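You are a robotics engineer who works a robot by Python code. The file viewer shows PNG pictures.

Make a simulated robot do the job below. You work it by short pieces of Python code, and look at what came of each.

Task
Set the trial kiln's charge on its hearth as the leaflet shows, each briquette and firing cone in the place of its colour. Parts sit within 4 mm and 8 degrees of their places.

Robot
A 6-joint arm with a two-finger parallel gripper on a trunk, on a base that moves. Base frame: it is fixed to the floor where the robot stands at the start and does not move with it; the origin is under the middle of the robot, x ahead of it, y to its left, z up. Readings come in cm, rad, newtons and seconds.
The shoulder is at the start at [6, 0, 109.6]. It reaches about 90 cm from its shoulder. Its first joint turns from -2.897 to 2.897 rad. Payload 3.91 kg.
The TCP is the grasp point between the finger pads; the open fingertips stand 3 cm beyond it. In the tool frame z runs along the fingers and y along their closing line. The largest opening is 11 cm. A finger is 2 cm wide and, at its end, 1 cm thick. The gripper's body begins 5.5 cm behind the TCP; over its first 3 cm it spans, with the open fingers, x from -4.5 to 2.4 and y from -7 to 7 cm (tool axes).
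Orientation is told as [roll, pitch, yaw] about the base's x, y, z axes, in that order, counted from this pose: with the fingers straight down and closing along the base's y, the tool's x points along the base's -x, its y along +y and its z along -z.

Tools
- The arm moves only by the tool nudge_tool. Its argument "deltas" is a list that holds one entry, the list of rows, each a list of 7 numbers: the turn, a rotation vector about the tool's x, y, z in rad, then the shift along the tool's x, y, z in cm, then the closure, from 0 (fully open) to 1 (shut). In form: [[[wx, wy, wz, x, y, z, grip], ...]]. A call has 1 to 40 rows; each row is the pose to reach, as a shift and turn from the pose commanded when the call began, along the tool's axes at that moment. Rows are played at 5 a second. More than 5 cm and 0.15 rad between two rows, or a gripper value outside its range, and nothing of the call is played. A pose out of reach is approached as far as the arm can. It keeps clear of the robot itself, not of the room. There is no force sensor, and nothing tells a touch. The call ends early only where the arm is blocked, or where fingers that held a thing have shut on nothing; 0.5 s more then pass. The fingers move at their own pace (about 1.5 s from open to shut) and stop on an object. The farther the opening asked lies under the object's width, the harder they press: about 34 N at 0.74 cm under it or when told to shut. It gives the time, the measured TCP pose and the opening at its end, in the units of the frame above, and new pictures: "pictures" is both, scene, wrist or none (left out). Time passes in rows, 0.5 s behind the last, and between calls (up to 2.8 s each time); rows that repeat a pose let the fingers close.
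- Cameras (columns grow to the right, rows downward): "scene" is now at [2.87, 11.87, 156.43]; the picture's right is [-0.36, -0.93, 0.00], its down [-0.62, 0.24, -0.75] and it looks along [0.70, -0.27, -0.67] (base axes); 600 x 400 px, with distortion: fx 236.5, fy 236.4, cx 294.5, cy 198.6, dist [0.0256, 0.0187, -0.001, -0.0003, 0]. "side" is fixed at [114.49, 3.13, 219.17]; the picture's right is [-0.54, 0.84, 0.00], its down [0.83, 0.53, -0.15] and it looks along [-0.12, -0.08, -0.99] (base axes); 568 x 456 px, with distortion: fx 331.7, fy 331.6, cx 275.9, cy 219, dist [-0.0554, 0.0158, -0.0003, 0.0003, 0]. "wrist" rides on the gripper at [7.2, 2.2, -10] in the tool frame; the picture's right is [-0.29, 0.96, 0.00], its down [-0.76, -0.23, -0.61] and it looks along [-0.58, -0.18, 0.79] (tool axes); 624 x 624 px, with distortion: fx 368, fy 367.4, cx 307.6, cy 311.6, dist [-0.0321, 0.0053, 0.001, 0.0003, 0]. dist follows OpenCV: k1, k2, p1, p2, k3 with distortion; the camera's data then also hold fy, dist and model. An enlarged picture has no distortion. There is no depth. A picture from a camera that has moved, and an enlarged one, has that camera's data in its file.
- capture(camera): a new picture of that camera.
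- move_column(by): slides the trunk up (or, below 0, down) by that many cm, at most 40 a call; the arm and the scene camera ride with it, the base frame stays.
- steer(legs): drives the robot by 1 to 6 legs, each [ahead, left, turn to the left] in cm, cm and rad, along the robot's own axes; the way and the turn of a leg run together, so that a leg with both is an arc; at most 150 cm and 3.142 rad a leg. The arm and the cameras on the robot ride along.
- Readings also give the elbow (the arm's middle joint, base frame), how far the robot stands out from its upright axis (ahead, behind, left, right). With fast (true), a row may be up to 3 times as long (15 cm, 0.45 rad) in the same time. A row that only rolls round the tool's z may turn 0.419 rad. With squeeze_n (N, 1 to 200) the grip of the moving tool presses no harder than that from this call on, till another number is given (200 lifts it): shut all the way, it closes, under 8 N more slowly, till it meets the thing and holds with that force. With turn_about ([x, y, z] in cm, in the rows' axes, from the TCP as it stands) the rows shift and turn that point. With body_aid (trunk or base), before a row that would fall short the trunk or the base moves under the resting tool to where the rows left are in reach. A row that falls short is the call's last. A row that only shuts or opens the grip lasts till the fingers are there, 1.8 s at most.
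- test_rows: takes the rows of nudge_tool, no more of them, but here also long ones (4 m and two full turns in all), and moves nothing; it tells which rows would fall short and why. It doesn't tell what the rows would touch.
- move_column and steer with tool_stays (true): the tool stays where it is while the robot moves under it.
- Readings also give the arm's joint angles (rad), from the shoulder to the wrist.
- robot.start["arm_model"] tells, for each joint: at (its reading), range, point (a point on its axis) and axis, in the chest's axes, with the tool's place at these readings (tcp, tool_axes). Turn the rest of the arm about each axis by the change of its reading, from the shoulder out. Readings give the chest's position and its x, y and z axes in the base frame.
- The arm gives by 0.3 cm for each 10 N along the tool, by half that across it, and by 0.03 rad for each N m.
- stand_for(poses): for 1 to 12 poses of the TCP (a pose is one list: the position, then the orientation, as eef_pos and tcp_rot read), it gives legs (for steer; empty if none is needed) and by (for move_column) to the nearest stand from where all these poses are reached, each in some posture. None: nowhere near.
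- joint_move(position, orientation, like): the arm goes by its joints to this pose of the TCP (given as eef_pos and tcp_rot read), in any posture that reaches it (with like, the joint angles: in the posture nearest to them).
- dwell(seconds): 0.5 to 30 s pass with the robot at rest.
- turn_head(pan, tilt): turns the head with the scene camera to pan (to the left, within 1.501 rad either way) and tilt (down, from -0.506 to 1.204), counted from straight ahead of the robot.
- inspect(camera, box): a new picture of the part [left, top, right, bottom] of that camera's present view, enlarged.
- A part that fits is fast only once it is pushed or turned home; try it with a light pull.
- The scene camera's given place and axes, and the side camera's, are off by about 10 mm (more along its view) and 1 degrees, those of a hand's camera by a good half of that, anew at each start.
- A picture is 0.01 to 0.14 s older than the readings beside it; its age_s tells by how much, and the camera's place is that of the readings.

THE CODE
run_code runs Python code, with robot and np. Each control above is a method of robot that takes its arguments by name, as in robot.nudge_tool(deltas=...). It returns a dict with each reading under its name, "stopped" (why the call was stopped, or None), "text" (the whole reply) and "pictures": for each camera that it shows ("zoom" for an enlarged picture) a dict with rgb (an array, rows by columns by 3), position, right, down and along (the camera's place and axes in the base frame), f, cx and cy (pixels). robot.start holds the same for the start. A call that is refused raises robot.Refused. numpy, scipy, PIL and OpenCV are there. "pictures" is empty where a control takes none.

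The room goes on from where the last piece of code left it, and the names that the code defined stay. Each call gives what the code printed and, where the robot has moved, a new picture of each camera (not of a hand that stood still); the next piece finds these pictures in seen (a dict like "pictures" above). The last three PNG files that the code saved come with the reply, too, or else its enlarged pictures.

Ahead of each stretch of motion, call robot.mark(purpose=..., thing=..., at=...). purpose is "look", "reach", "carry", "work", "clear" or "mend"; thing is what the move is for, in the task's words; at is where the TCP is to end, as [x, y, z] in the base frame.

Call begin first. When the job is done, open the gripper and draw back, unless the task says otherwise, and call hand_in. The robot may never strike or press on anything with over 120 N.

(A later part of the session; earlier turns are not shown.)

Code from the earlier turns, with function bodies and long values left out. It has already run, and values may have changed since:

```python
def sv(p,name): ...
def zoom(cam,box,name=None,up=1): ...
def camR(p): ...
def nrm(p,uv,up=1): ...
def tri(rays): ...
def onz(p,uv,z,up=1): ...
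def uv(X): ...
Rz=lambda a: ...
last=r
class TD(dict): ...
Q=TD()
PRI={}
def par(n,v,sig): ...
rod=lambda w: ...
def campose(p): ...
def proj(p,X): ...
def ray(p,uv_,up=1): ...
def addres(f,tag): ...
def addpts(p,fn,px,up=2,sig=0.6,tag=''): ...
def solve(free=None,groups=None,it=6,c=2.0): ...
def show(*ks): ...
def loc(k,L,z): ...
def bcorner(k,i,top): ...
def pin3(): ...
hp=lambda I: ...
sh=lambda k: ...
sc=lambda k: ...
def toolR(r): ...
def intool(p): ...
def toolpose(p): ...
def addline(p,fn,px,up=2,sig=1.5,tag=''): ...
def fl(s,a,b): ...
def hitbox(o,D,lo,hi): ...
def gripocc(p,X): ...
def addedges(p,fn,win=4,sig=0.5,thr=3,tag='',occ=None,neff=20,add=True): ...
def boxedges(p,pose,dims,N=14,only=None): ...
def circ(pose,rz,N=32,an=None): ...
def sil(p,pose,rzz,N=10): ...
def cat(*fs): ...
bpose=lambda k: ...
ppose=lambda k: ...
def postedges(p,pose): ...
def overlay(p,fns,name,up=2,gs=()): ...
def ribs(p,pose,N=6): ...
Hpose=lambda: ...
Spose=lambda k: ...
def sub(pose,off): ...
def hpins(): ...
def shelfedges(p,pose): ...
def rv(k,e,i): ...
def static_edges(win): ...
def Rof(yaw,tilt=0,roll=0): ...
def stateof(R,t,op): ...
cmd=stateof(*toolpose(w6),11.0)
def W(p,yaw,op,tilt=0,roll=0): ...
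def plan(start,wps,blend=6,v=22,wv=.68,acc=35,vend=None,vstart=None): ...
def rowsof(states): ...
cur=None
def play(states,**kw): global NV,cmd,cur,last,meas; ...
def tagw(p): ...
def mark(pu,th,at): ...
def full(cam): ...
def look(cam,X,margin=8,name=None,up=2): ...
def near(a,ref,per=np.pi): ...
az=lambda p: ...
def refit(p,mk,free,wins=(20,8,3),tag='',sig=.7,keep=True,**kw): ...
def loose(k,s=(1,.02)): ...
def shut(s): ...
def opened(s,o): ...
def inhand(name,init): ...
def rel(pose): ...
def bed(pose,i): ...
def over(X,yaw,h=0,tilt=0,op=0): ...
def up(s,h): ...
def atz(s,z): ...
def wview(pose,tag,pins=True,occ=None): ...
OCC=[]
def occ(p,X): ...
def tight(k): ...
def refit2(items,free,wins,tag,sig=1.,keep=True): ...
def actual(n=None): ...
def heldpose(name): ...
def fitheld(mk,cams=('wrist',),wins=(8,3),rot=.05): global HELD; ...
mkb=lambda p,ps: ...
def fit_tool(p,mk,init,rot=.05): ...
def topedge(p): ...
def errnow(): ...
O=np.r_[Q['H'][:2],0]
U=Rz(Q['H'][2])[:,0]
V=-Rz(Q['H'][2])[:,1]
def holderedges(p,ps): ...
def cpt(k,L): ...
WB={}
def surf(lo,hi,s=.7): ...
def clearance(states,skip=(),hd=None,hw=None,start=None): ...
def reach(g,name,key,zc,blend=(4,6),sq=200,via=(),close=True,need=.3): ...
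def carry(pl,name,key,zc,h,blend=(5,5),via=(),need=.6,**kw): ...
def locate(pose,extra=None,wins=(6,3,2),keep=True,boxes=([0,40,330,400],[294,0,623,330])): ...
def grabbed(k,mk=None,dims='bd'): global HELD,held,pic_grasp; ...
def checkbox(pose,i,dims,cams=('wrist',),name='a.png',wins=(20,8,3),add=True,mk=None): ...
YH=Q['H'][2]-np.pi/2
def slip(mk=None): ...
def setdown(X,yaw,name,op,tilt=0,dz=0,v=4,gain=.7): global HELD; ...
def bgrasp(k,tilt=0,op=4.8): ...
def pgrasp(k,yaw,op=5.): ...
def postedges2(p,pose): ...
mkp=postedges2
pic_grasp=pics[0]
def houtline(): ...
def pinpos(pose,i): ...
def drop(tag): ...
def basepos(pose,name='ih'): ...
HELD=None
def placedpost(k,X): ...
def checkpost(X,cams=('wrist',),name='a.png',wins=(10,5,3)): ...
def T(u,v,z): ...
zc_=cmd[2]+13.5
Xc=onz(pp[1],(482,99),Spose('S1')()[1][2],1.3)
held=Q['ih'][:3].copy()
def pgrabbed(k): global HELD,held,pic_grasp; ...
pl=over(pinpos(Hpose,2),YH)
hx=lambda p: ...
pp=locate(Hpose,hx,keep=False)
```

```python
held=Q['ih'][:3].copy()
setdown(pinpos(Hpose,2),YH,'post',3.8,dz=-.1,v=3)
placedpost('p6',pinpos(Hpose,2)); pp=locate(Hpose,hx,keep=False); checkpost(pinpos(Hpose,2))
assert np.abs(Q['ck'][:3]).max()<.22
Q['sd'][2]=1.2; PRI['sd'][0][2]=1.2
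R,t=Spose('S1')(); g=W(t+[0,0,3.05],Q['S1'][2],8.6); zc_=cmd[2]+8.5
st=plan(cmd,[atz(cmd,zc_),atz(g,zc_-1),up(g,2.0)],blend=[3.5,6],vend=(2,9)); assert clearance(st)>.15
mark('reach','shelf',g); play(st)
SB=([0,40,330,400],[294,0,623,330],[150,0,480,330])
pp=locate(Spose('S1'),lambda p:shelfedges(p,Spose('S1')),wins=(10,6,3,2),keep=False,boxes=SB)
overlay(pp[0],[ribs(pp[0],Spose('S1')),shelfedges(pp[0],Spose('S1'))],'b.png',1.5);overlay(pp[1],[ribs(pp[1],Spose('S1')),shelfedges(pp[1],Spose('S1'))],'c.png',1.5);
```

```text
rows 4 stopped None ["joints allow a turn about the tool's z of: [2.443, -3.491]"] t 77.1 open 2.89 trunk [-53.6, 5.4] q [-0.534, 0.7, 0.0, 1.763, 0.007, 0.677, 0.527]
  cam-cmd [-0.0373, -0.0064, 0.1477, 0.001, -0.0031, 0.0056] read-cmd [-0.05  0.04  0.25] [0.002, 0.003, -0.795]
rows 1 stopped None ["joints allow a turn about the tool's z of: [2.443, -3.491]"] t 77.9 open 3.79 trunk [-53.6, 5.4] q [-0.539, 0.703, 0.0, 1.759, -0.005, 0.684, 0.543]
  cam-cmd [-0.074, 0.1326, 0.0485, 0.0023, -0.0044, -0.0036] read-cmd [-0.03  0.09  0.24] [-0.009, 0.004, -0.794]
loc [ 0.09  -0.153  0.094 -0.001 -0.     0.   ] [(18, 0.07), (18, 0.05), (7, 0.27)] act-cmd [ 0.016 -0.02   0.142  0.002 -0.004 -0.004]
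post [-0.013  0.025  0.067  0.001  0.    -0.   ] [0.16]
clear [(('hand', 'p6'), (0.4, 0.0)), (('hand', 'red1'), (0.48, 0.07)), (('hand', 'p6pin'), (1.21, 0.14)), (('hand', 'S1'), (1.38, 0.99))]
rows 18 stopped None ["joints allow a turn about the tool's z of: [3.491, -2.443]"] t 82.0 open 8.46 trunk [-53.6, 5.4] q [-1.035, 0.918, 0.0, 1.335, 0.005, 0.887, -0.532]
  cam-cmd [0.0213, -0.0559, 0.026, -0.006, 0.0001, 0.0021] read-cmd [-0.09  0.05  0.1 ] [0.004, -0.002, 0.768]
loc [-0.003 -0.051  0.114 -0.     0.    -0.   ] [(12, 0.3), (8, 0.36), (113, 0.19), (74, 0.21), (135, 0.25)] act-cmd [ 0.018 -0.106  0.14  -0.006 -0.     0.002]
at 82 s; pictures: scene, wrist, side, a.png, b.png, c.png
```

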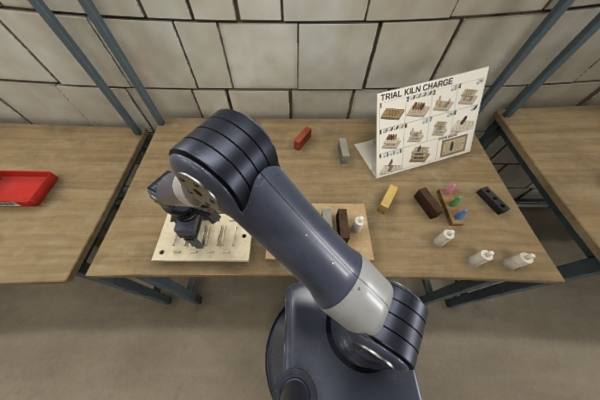

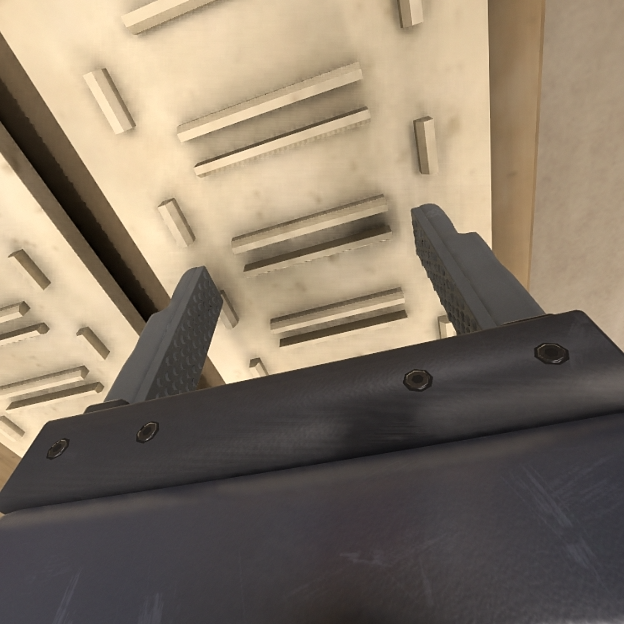

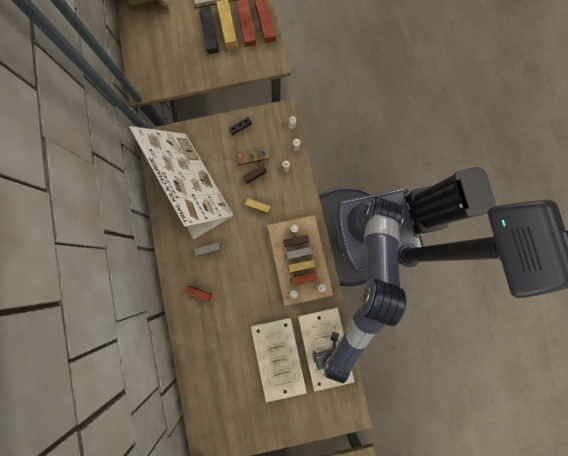

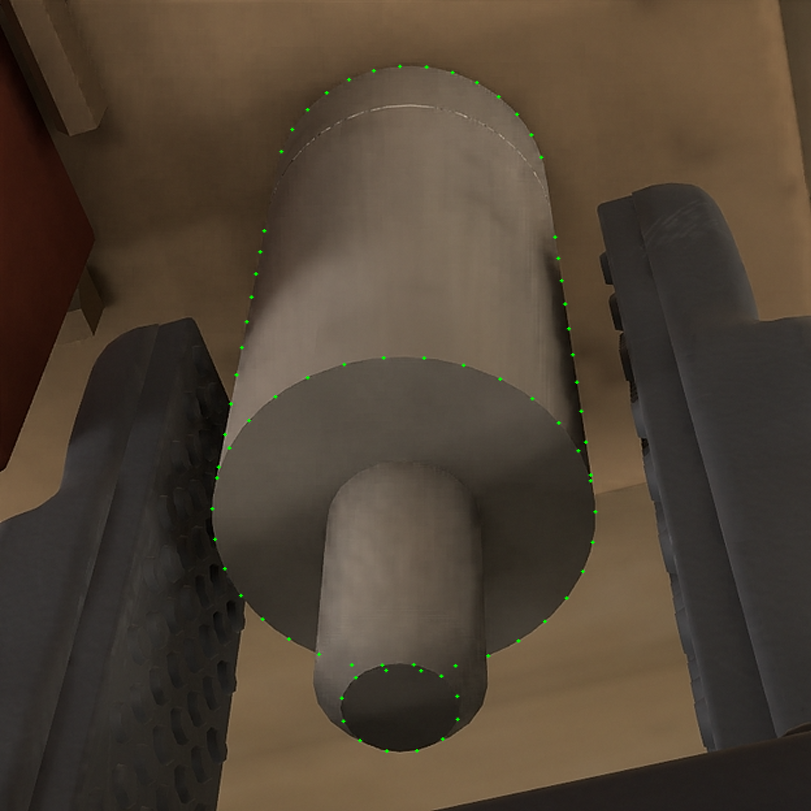

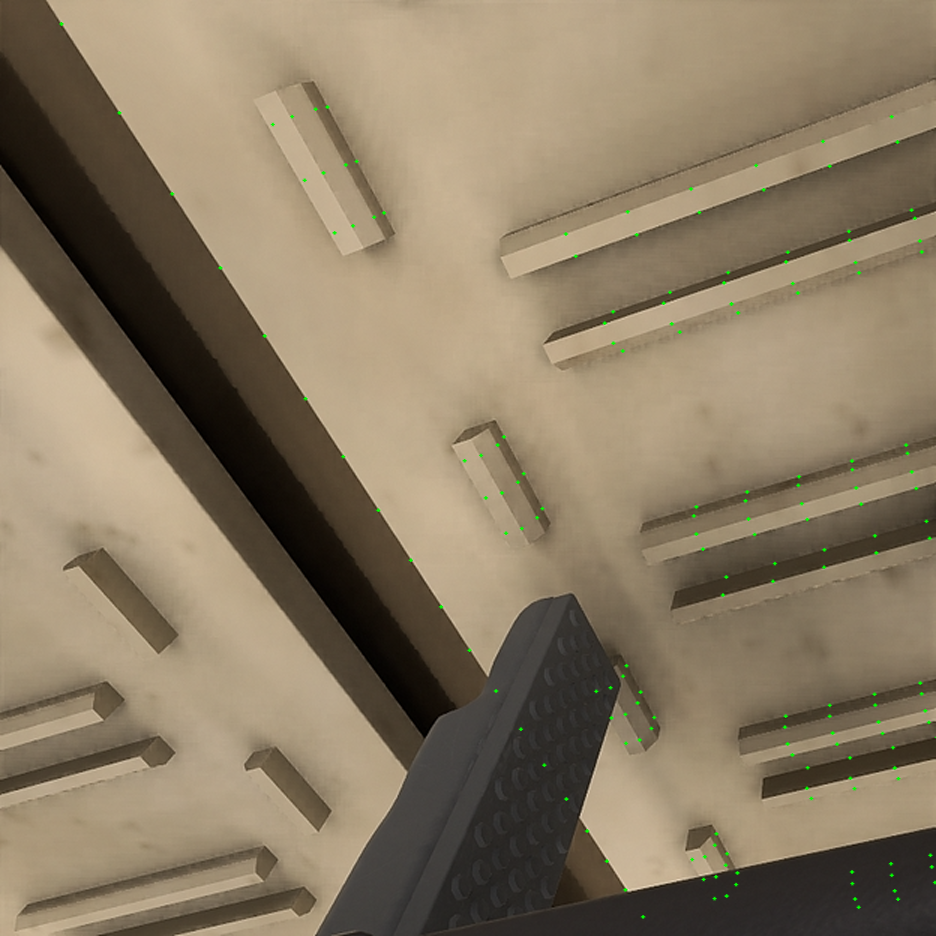

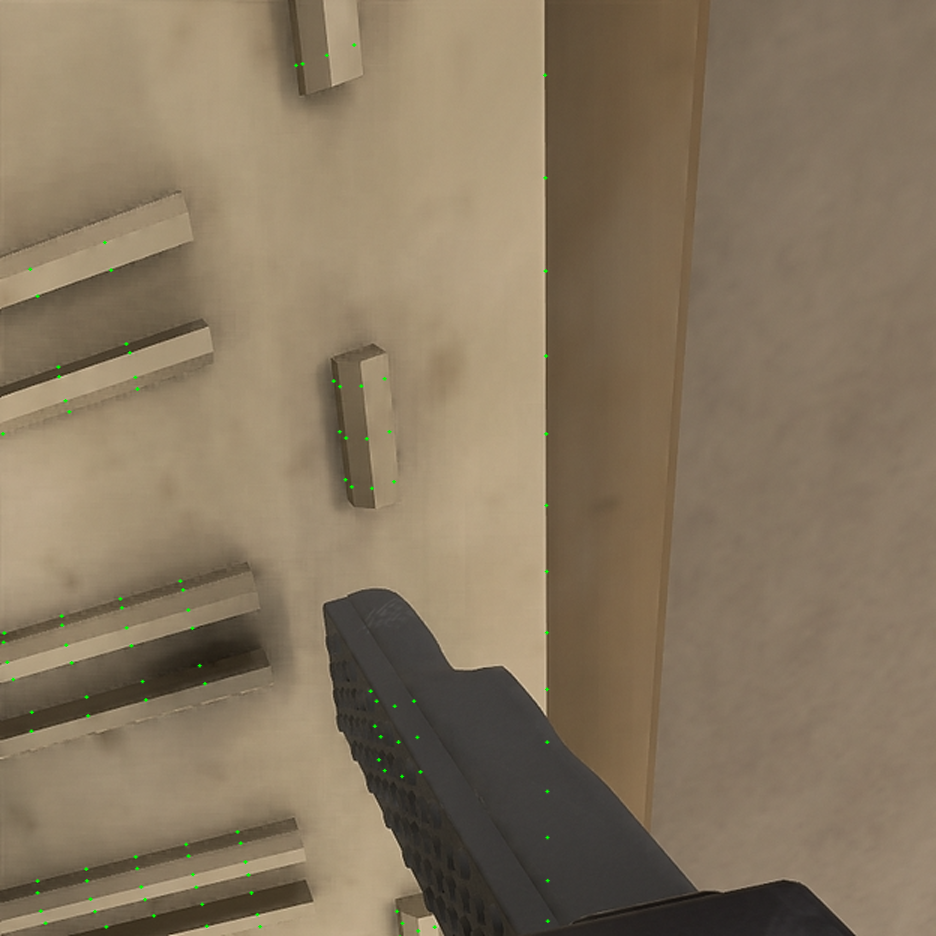

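```python
for i in range(3): checkpost(pinpos(Hpose,i),('side',),None,(4,2)); print('  top offset',(Q['ck'][:3]+rod(Q['ck'][3:])@[0,0,7])[:2])
R,t=Spose('S1')(); g=W(t+[0,0,3.0],Q['S1'][2],8.0); d=g-actual(); d[3:6]*=.5; s=cmd+d; s[6]=8.0
play(plan(cmd,[s],v=4)+[shut(s)],squeeze_n=200)
mks=lambda p,ps:cat(ribs(p,ps),shelfedges(p,ps))
def fitshelf(wins=(6,3,2),yaw0=0,init=None):
    global HELD
    par('ih',[*held,0,0,0],[.5,.5,.5,.05,.05,.05])
    if init is not None: Q['ih']=init.copy()
    p0=heldpose('ih'); ps=lambda:(p0()[0]@Rz(yaw0),p0()[1]); pics=[tagw(zoom('wrist',b)) for b in SB]; h=HELD;HELD=None; oc=list(OCC); OCC.clear()
    gs=refit2([(p,lambda p:mks(p,ps)) for p in pics],['ih'],wins,'t',keep=False); HELD=h; OCC.extend(oc)
    print('shelf in hand',Q['ih'].round(4).tolist(),[float(np.median(np.abs(g['f']())).round(2)) for g in gs]); overlay(pics[2],[mks(pics[2],ps)],'a.png',1.5); return ps
held=np.array([0,0,-3.0]); ps=fitshelf()
zoom('wrist',[170,215,280,325],'b.png',1.3);zoom('wrist',[345,170,455,280],'c.png',1.3);
```

```text
post [ 0.008  0.085 -0.014 -0.002 -0.002 -0.   ] [0.1]
  top offset [-0.005  0.098]
post [ 0.07  -0.065 -0.019 -0.001 -0.002  0.   ] [0.11]
  top offset [ 0.054 -0.061]
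post [ 0.101  0.091  0.003  0.006 -0.007  0.   ] [0.17]
  top offset [0.049 0.047]
rows 5 stopped None ["joints allow a turn about the tool's z of: [3.491, -2.443]"] t 83.9 open 7.02 trunk [-53.6, 5.4] q [-1.038, 0.958, 0.0, 1.332, 0.002, 0.85, -0.534]
  cam-cmd [-0.1533, 0.0845, 0.3145, 0.0006, -0.0005, 0.0024] read-cmd [-0.1   0.05  0.42] [0.001, 0.0, 0.777]
shelf in hand [-0.0308, -0.0291, -3.1901, 0.0048, 0.0008, -0.0018] [0.19, 0.28, 0.22]
at 84 s; pictures: scene, wrist, side, a.png, b.png, c.png
```

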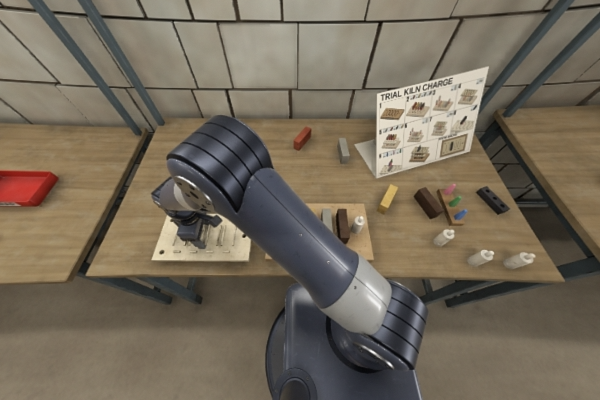

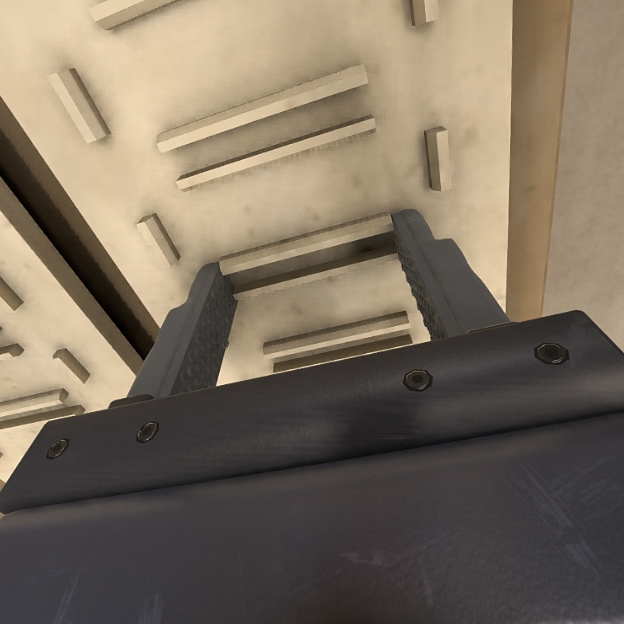

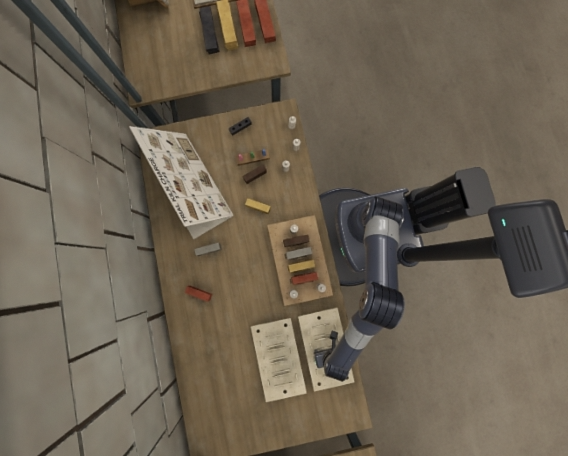

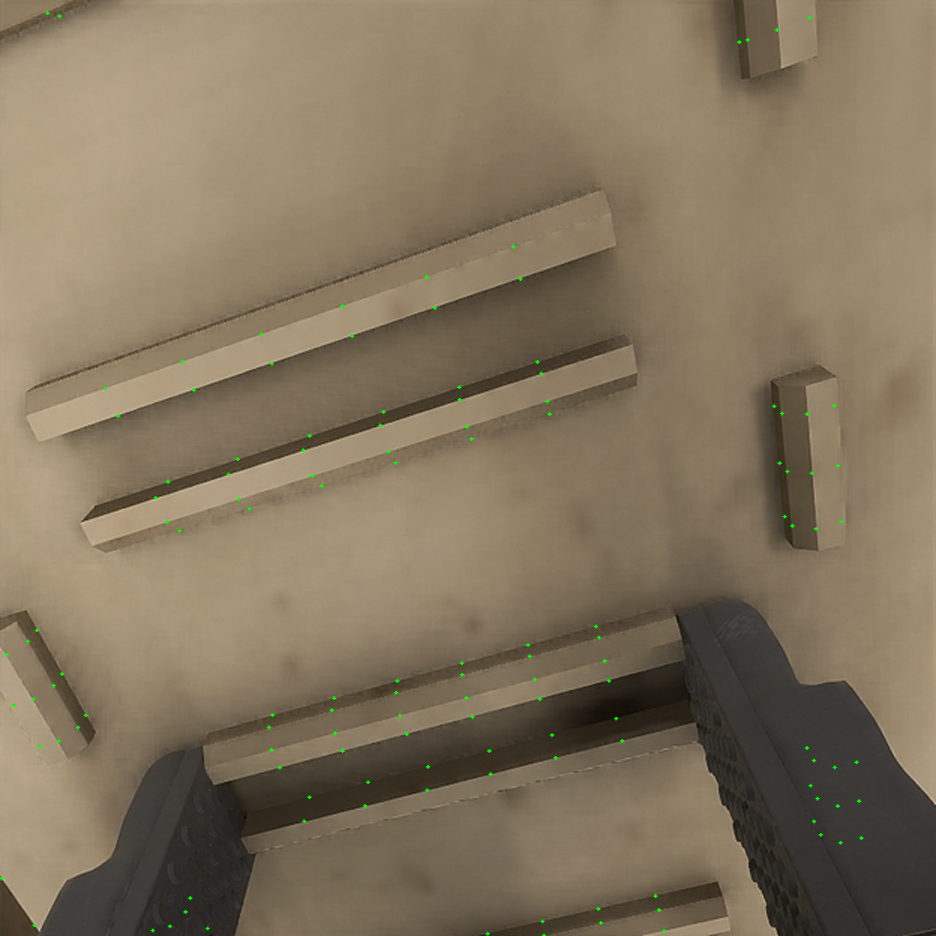

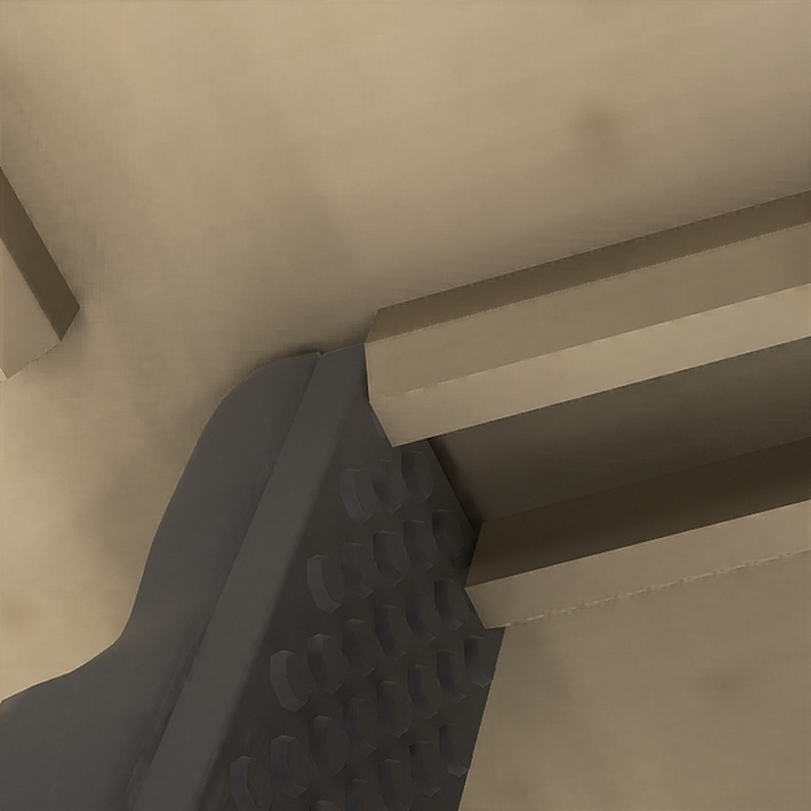

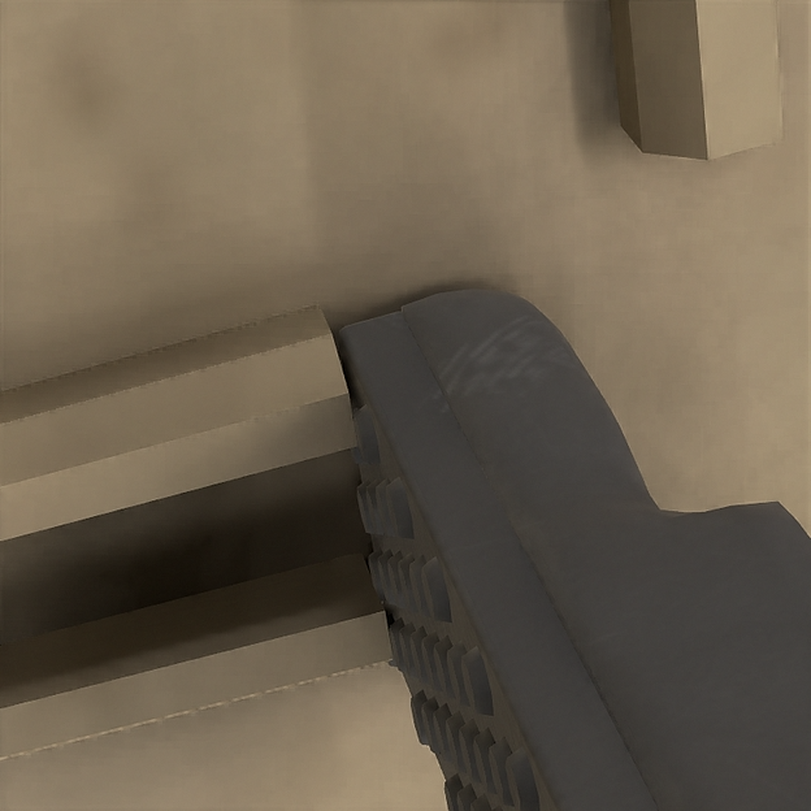

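```python
ih0=Q['ih'].copy(); held=ih0[:3].copy()
zS1=Hpose()[1][2]+Q['pd'][1]+1.2; print(Q['pd'],zS1)
mark('carry','shelf',[*Q['H'][:2],zS1+3.19])
play(plan(cmd,[up(cmd,2.0)],v=4,acc=8))
ps=fitshelf(init=ih0)
```

```text
[1.502 6.16  8.312 0.403 0.55 ] 92.13002238875218
rows 6 stopped None ["joints allow a turn about the tool's z of: [3.491, -2.443]"] t 85.4 open 7.02 trunk [-53.6, 5.4] q [-1.038, 0.923, 0.0, 1.333, 0.002, 0.885, -0.536]
  cam-cmd [0.1505, -0.0385, 0.0623, -0.0012, -0.0022, 0.0025] read-cmd [0.15 0.1  0.13] [0.003, 0.002, 0.777]
shelf in hand [-0.0242, -0.0338, -3.2057, -0.0021, -0.0017, -0.0036] [0.24, 0.26, 0.23]
at 85 s; pictures: scene, wrist, side, a.png
```

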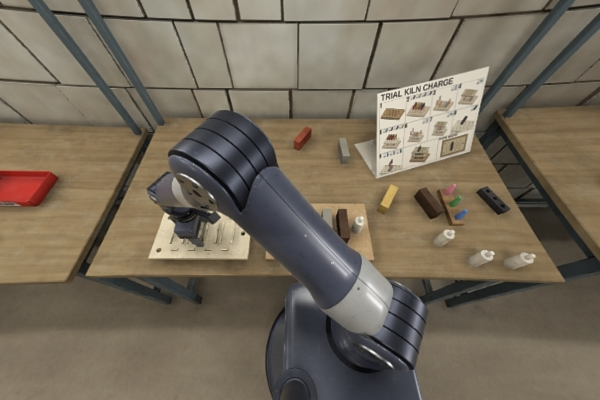

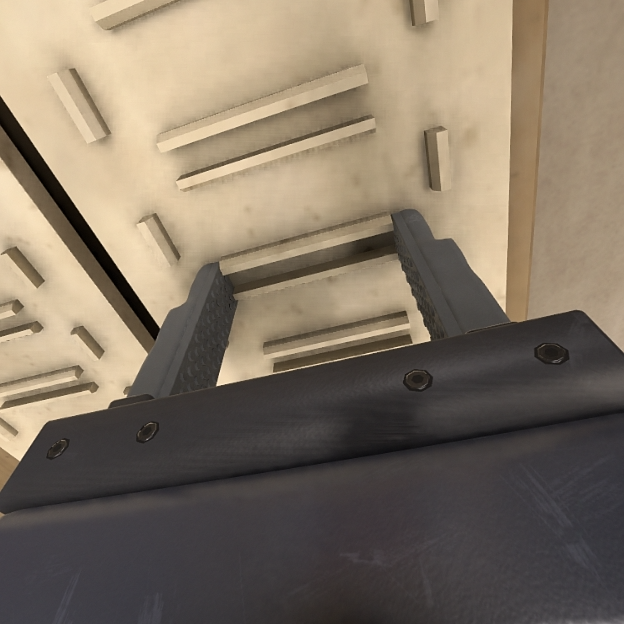

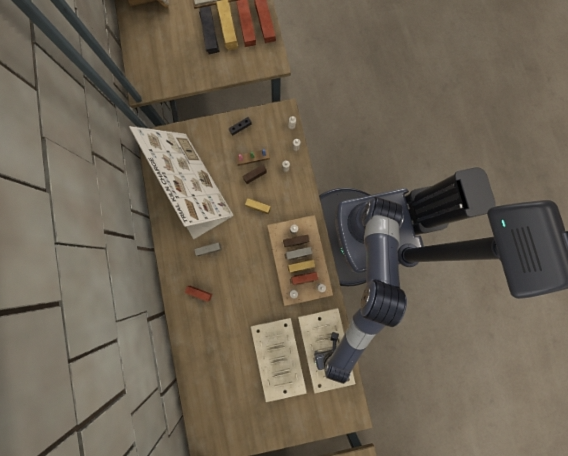

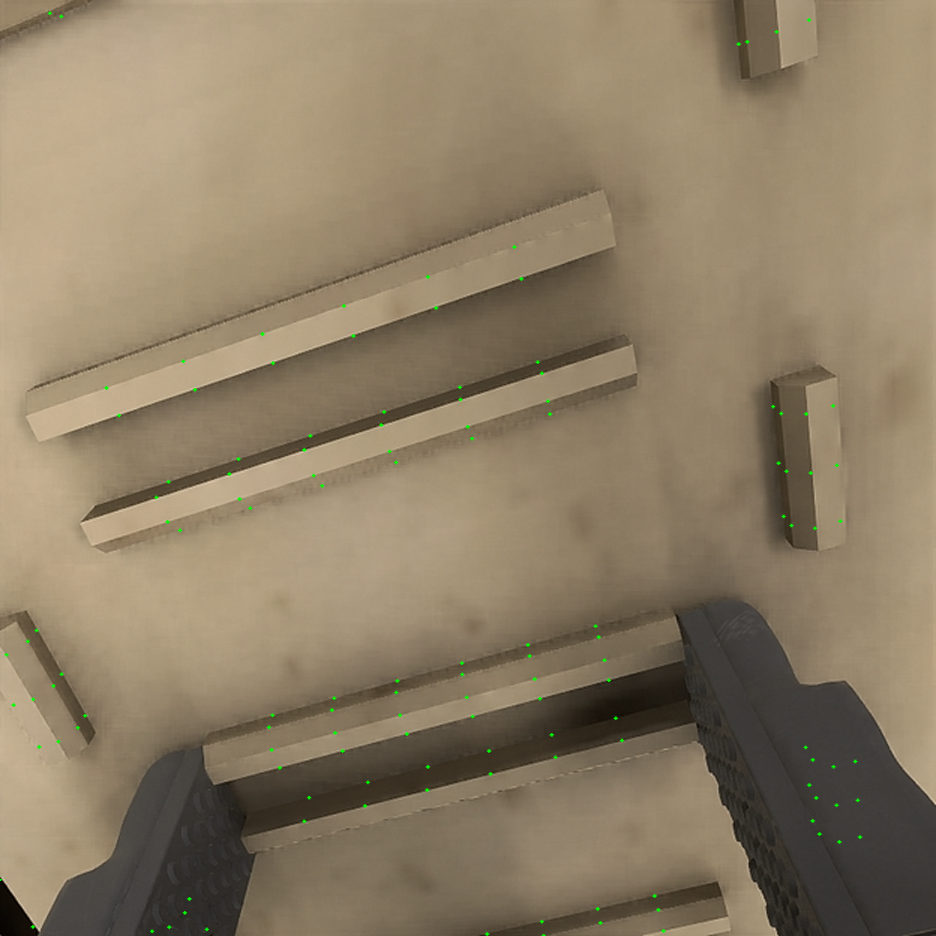

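```python
held=np.array([-.028,-.03,-3.2])
def shelfclear(st,key):
    global held
    h=held.copy(); held=h-[0,0,1.2]
    try: return clearance(st,skip=[key],hd=np.array([29.1,16,1.2]),hw=7.0)
    finally: held=h
cen=Hpose()[1]+Hpose()[0]@[.02,.02,0]; cen[2]=zS1
pl=over(cen,Q['H'][2]); hv=up(pl,2.15+.8); zc_=pl[2]+2.15+3.2
st=plan(cmd,[atz(cmd,zc_),atz(hv,zc_),hv],blend=[5,2.2],v=13,acc=15)
assert shelfclear(st,'S1')>.6
play(st); ps=fitshelf(init=ih0)
Xs=shelfedges(cur,ps)()[0]; sA=look('scene',Xs,5); sB=look('side',Xs,5)
def topedges(ps):
    s=np.linspace(-.47,.47,25)[:,None]; a,b=Q['sd'][:2]
    L=np.r_[[a/2,0,0]+s*[0,b,0],[-a/2,0,0]+s*[0,b,0],[0,b/2,0]+s*[a,0,0],[0,-b/2,0]+s*[a,0,0]]; Tt=np.repeat([[0,1.,0],[0,1,0],[1,0,0],[1,0,0]],25,0)
    def fn(): R,t=ps(); return L@R.T+t,Tt@R.T
    return cat(fn,*[circ(sub(ps,lambda i=i:pin3()[i]),lambda:(Q['hr'][0],0),16) for i in range(3)])
overlay(sA,[topedges(ps)],'b.png');overlay(sB,[topedges(ps)],'c.png');
```

```text
clear [(('part', 'p4pin'), (0.81, 0.99)), (('part', 'p6pin'), (0.81, 0.99)), (('part', 'p5pin'), (0.81, 0.99)), (('part', 'p4'), (2.96, 0.99))]
rows 23 stopped None ["joints allow a turn about the tool's z of: [4.189, -1.745]"] t 90.6 open 7.02 trunk [-53.6, 5.4] q [-0.283, 0.316, 0.0, 2.058, 0.0, 0.77, -1.292]
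  cam-cmd [0.0882, 0.1436, 0.0205, 0.0028, -0.0013, 0.0] read-cmd [-0.    0.18 -0.02] [0.003, 0.0, 0.777]
shelf in hand [-0.0232, -0.0335, -3.2045, -0.0016, -0.0017, -0.0036] [0.25, 0.35, 0.27]
at 91 s; pictures: scene, wrist, side, a.png, b.png, c.png
```

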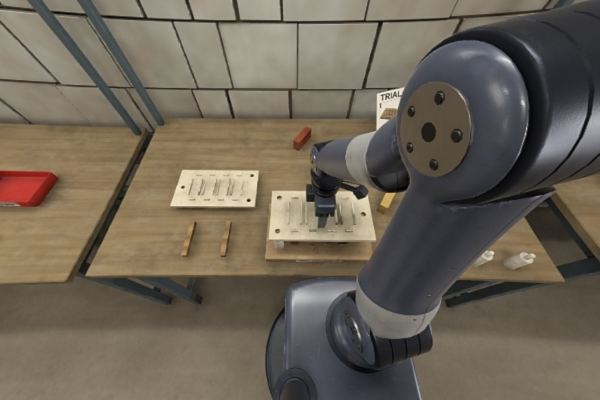

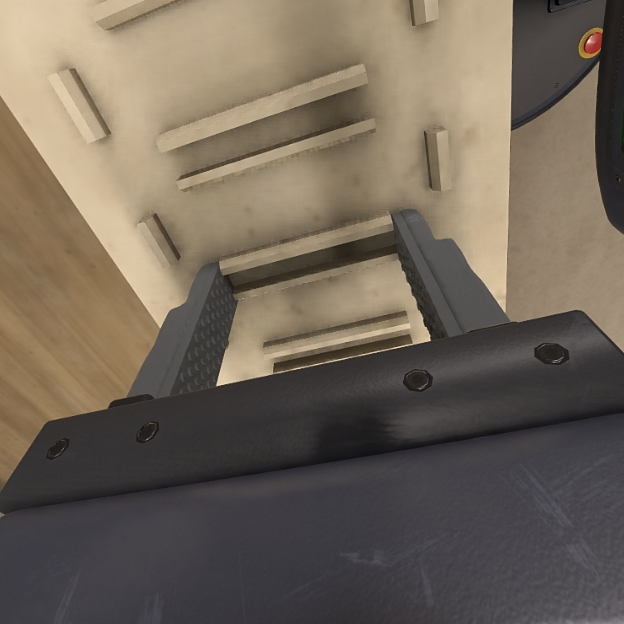

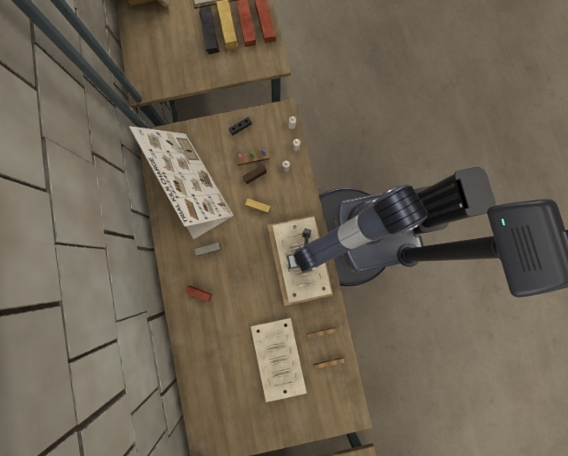

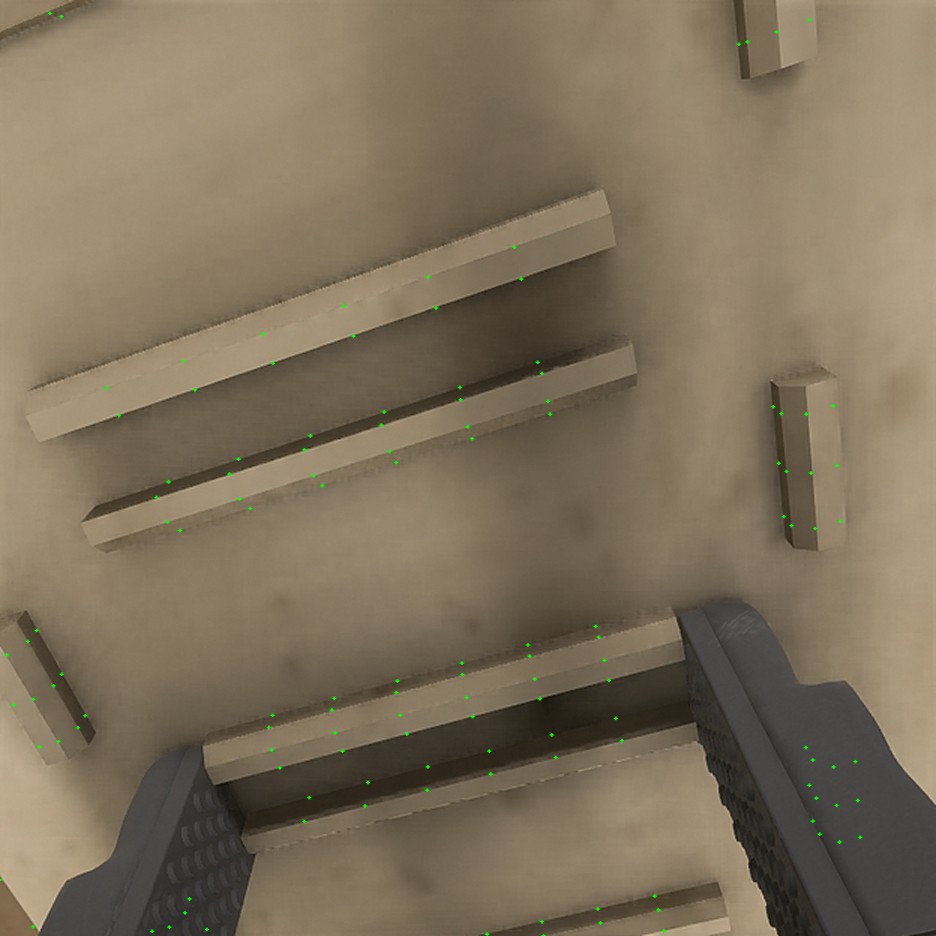

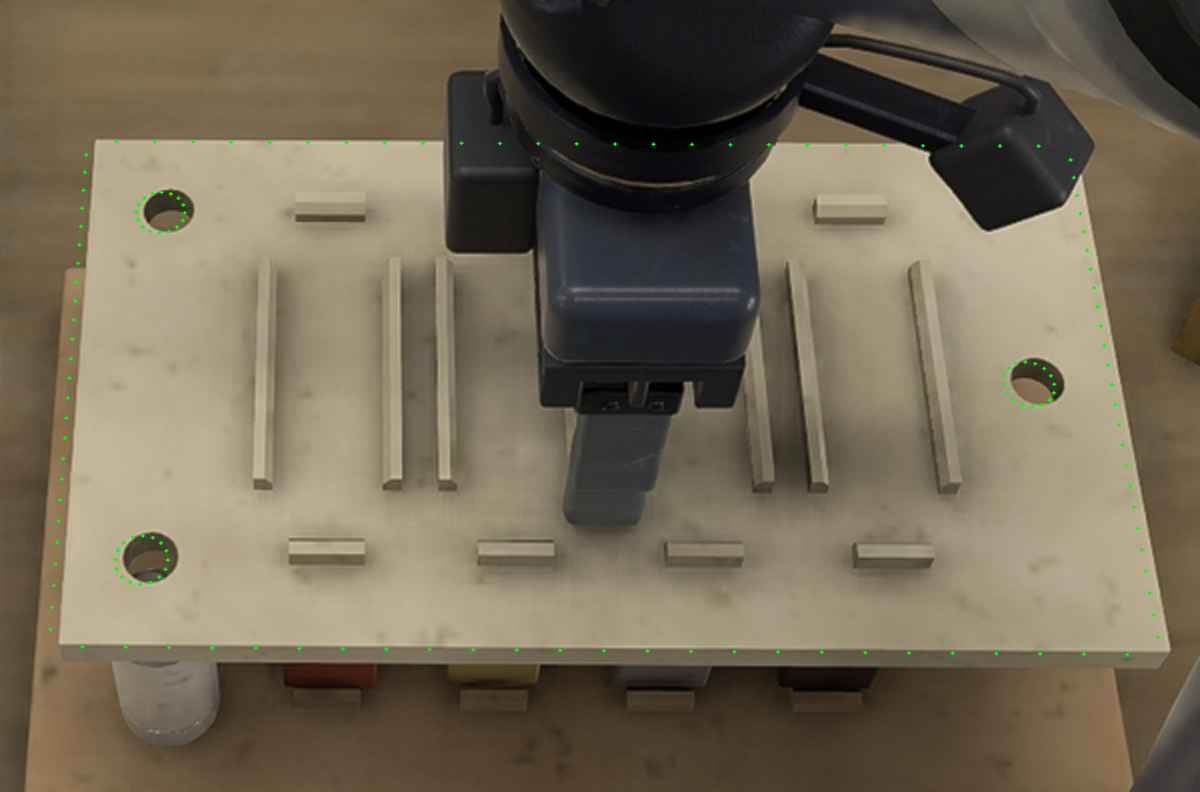

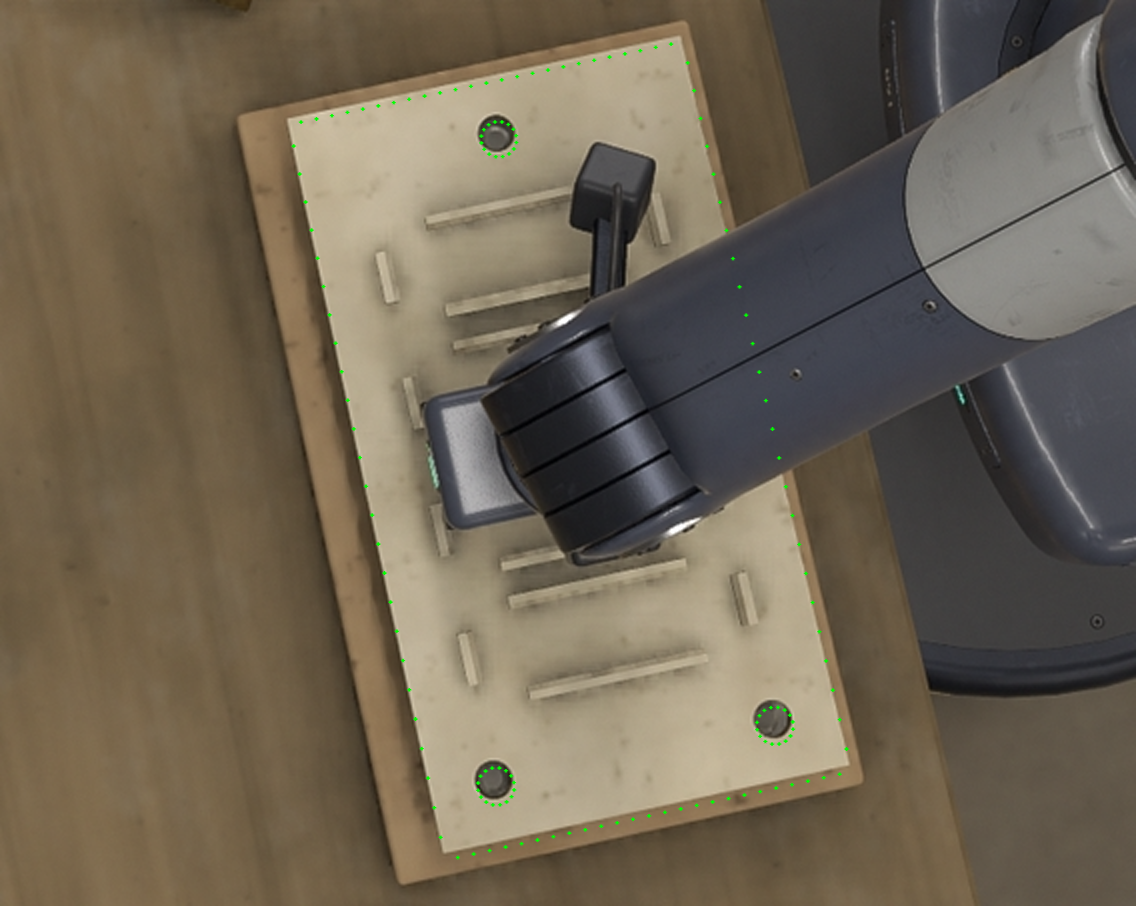

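```python
def shelfworld(name,z,cams=('scene','side'),wins=(6,3,2),zs=.3,rs=.006,pic='b.png'):
    par(name,[0,0,z,0,0,0],[.4,.4,zs,rs,rs,.03]); ps=lambda:(Hpose()[0]@rod(Q[name][3:]),Hpose()[1]+Hpose()[0]@Q[name][:3])
    global HELD
    pics=[look(c,topedges(ps)()[0],5) for c in cams]; h=HELD;HELD=None; oc=list(OCC); OCC.clear()
    gs=refit2([(p,lambda p:topedges(ps)) for p in pics],[name],wins,'t',sig=.5,keep=False); HELD=h; OCC.extend(oc)
    print(name,Q[name].round(4).tolist(),[(len(g['px']),float(np.median(np.abs(g['f']())).round(2))) for g in gs]); overlay(pics[0],[topedges(ps)],pic); return ps
zH=Hpose()[1][2]; print('seat height',zS1-zH)
shelfworld('L1',zS1-zH+2.95)
e=Q['L1'].copy(); assert np.abs(e[:2]).max()<.25
d=np.r_[Hpose()[0]@(.7*(np.array([.02,.02,0])-[e[0],e[1],0])),-.5*e[5],0,0,0]; d[2]=zS1-zH-e[2]-.05
mid=cmd+d; mid[2]=cmd[2]-.6
play(plan(cmd,[mid,cmd+d],blend=.3,v=2.5,acc=8))
L1=shelfworld('L1',zS1-zH); ps=fitshelf(init=ih0)
```

```text
seat height 7.3602235650313474
L1 [-0.0605, 0.0153, 10.3668, 0.0006, -0.0008, -0.0002] [(135, 0.37), (140, 0.18)]
rows 8 stopped None ["joints allow a turn about the tool's z of: [4.189, -1.745]"] t 92.5 open 7.02 trunk [-53.6, 5.4] q [-0.281, 0.401, 0.0, 2.079, 0.002, 0.661, -1.292]
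  cam-cmd [-0.0102, -0.0223, -0.0576, 0.0025, -0.0002, 0.0013] read-cmd [ 0.1  -0.04  0.25] [0.003, 0.0, 0.777]
L1 [-0.0589, -0.0825, 7.347, 0.0006, -0.0013, -0.0009] [(130, 0.53), (141, 0.24)]
shelf in hand [-0.023, -0.0326, -3.2051, -0.0015, -0.0018, -0.0033] [0.25, 0.34, 0.27]
at 93 s; pictures: scene, wrist, side, b.png, a.png
```

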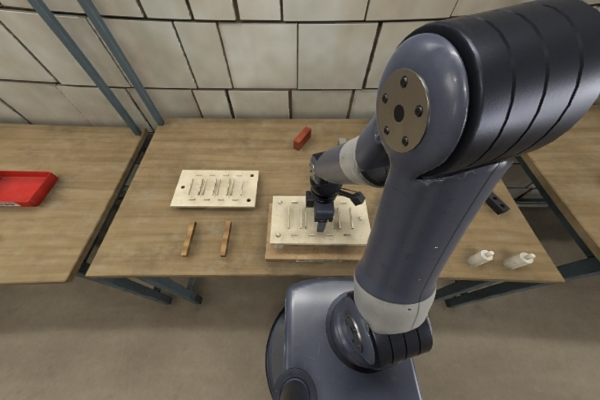

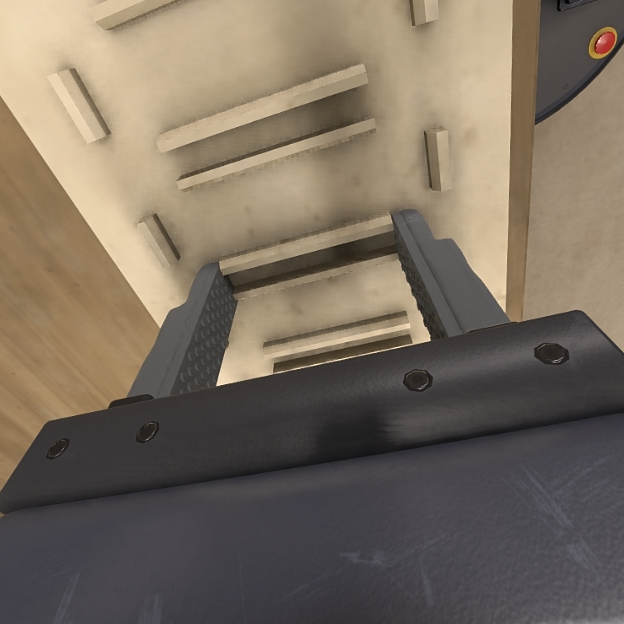

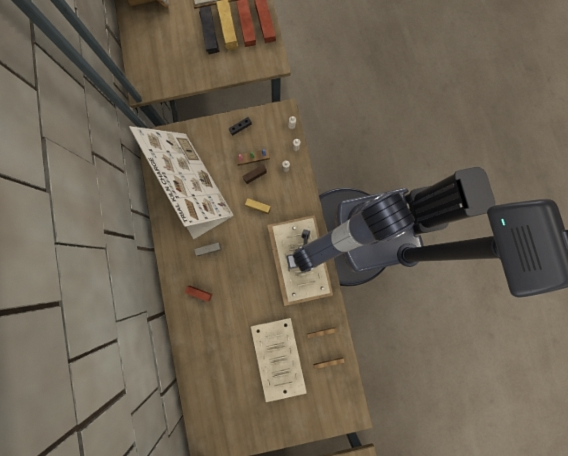

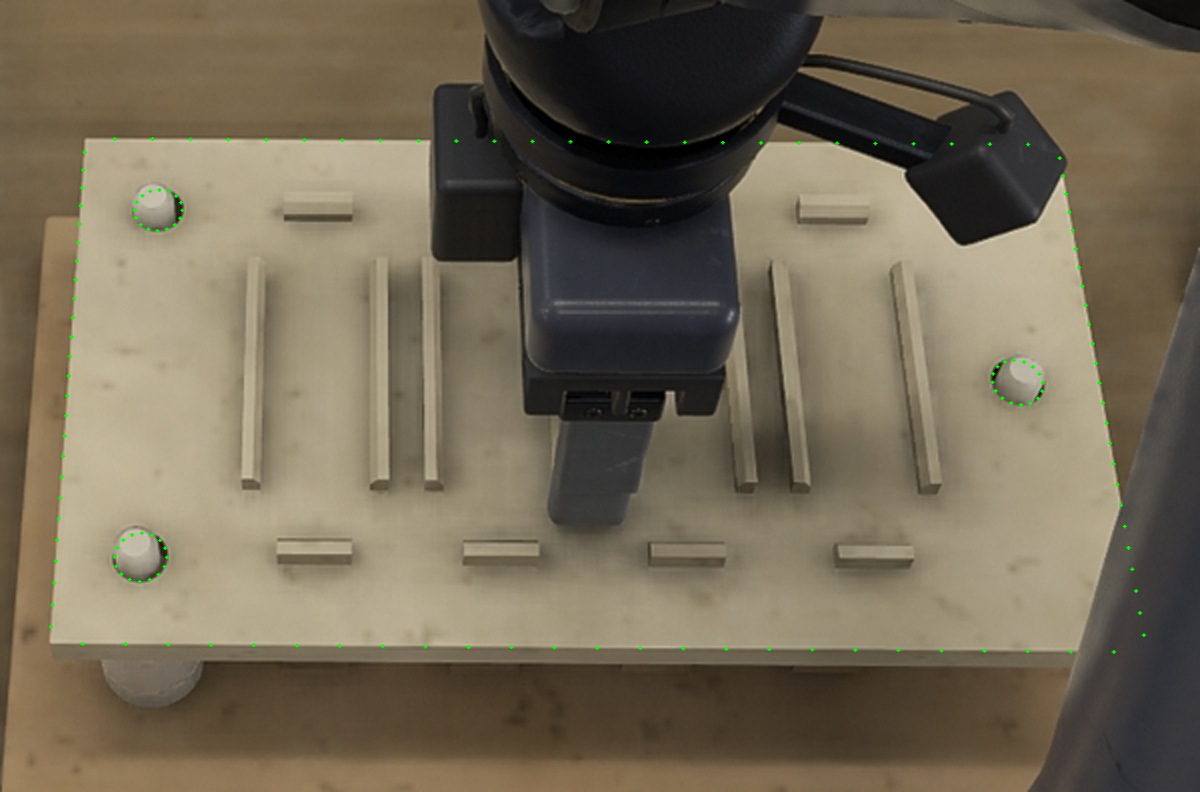

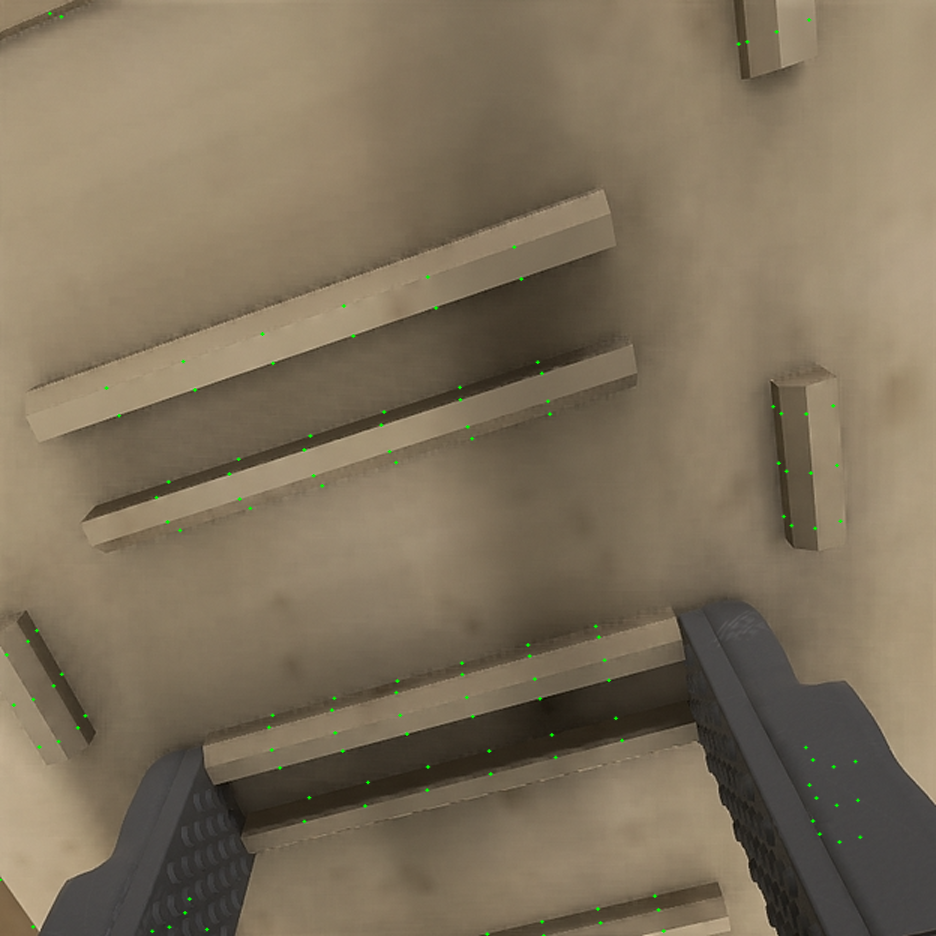

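```python
mark('clear','shelf',cmd); play([opened(cmd,8.0)]); HELD=None
L1=shelfworld('L1',zS1-zH,zs=.02,rs=.0005,pic=None)
R,t=L1(); WB['S1']=(R,t-[0,0,1.2],np.array([29.1,16,1.2])); WB['batten1']=(*bpose('S1')(),np.array([14,13,1.8]))
OCC.clear()
g=bgrasp('gray1'); zc_=cmd[2]+5
st=plan(cmd,[atz(cmd,zc_),atz(g,zc_-3),g],blend=[3.5,6],vend=(2,9)); assert clearance(st[1:],start=st[0])>.3
mark('reach','grey briquette',g); play(st+[shut(g)]); grabbed('gray1')
assert 2.6<last['opening']<2.9
YL=YH+Q['L1'][5]
pl=over(bed(L1,0),YL)
carry(pl,'grey briquette','gray1',pl[2]+5,1.3,blend=(7,3))
lx=lambda p:shelfedges(p,L1)
pp=locate(L1,lx,keep=False); print(slip())
overlay(pp[0],[ribs(pp[0],L1),lx(pp[0])],'a.png',1.3);
```

```text
rows 1 stopped None ["joints allow a turn about the tool's z of: [4.189, -1.745]"] t 93.5 open 7.99 trunk [-53.6, 5.4] q [-0.284, 0.401, 0.0, 2.079, 0.0, 0.66, -1.288]
  cam-cmd [0.0168, 0.0913, 0.1379, 0.0021, -0.0, -0.0008] read-cmd [0.03 0.12 0.16] [0.001, 0.0, 0.777]
L1 [-0.05, -0.0788, 7.3537, -0.0, -0.0, -0.001] [(126, 0.45), (141, 0.21)]
clear [(('hand', 'gray1'), (1.0, 0.98)), (('hand', 'S1'), (1.3, 0.0)), (('hand', 'leaflet'), (1.95, 0.78)), (('hand', 'gray2'), (3.99, 0.0))]
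rows 18 stopped None ["joints allow a turn about the tool's z of: [3.142, -2.793]"] t 98.0 open 2.8 trunk [-53.6, 5.4] q [0.058, 1.274, 0.0, 0.677, 0.0, 1.189, -0.12]
  cam-cmd [-0.0443, -0.0997, 0.0845, -0.002, 0.0006, 0.0] read-cmd [-0.03  0.03  0.11] [0.0, -0.001, -0.734]
in hand [-0.053  0.002 -5.354  0.001 -0.001 -0.003] was [-0.037  0.    -5.488] res [0.5]
clear [(('hand', 'leaflet'), (1.3, 0.23)), (('part', 'S1'), (1.3, 0.98)), (('part', 'p4pin'), (2.81, 0.98)), (('part', 'p6pin'), (2.82, 0.98))]
rows 16 stopped None ["joints allow a turn about the tool's z of: [2.443, -3.491]"] t 101.6 open 2.74 trunk [-53.6, 5.4] q [-0.497, 0.37, 0.0, 1.957, 0.003, 0.815, 0.494]
  cam-cmd [0.0502, 0.0803, 0.0897, 0.0045, -0.0008, 0.0032] read-cmd [0.08 0.04 0.04] [0.002, 0.001, -0.794]
loc [ 0.112 -0.049  0.012 -0.002 -0.001 -0.002] [(34, 0.33), (34, 0.57), (152, 0.33)] act-cmd [0.162 0.031 0.101 0.003 0.001 0.002]
in hand [-0.047  0.001 -5.362  0.002 -0.002 -0.001] was [-0.053  0.    -5.354] res [0.52]
0.007917622957857695
at 102 s; pictures: scene, wrist, side, c.png, a.png
```

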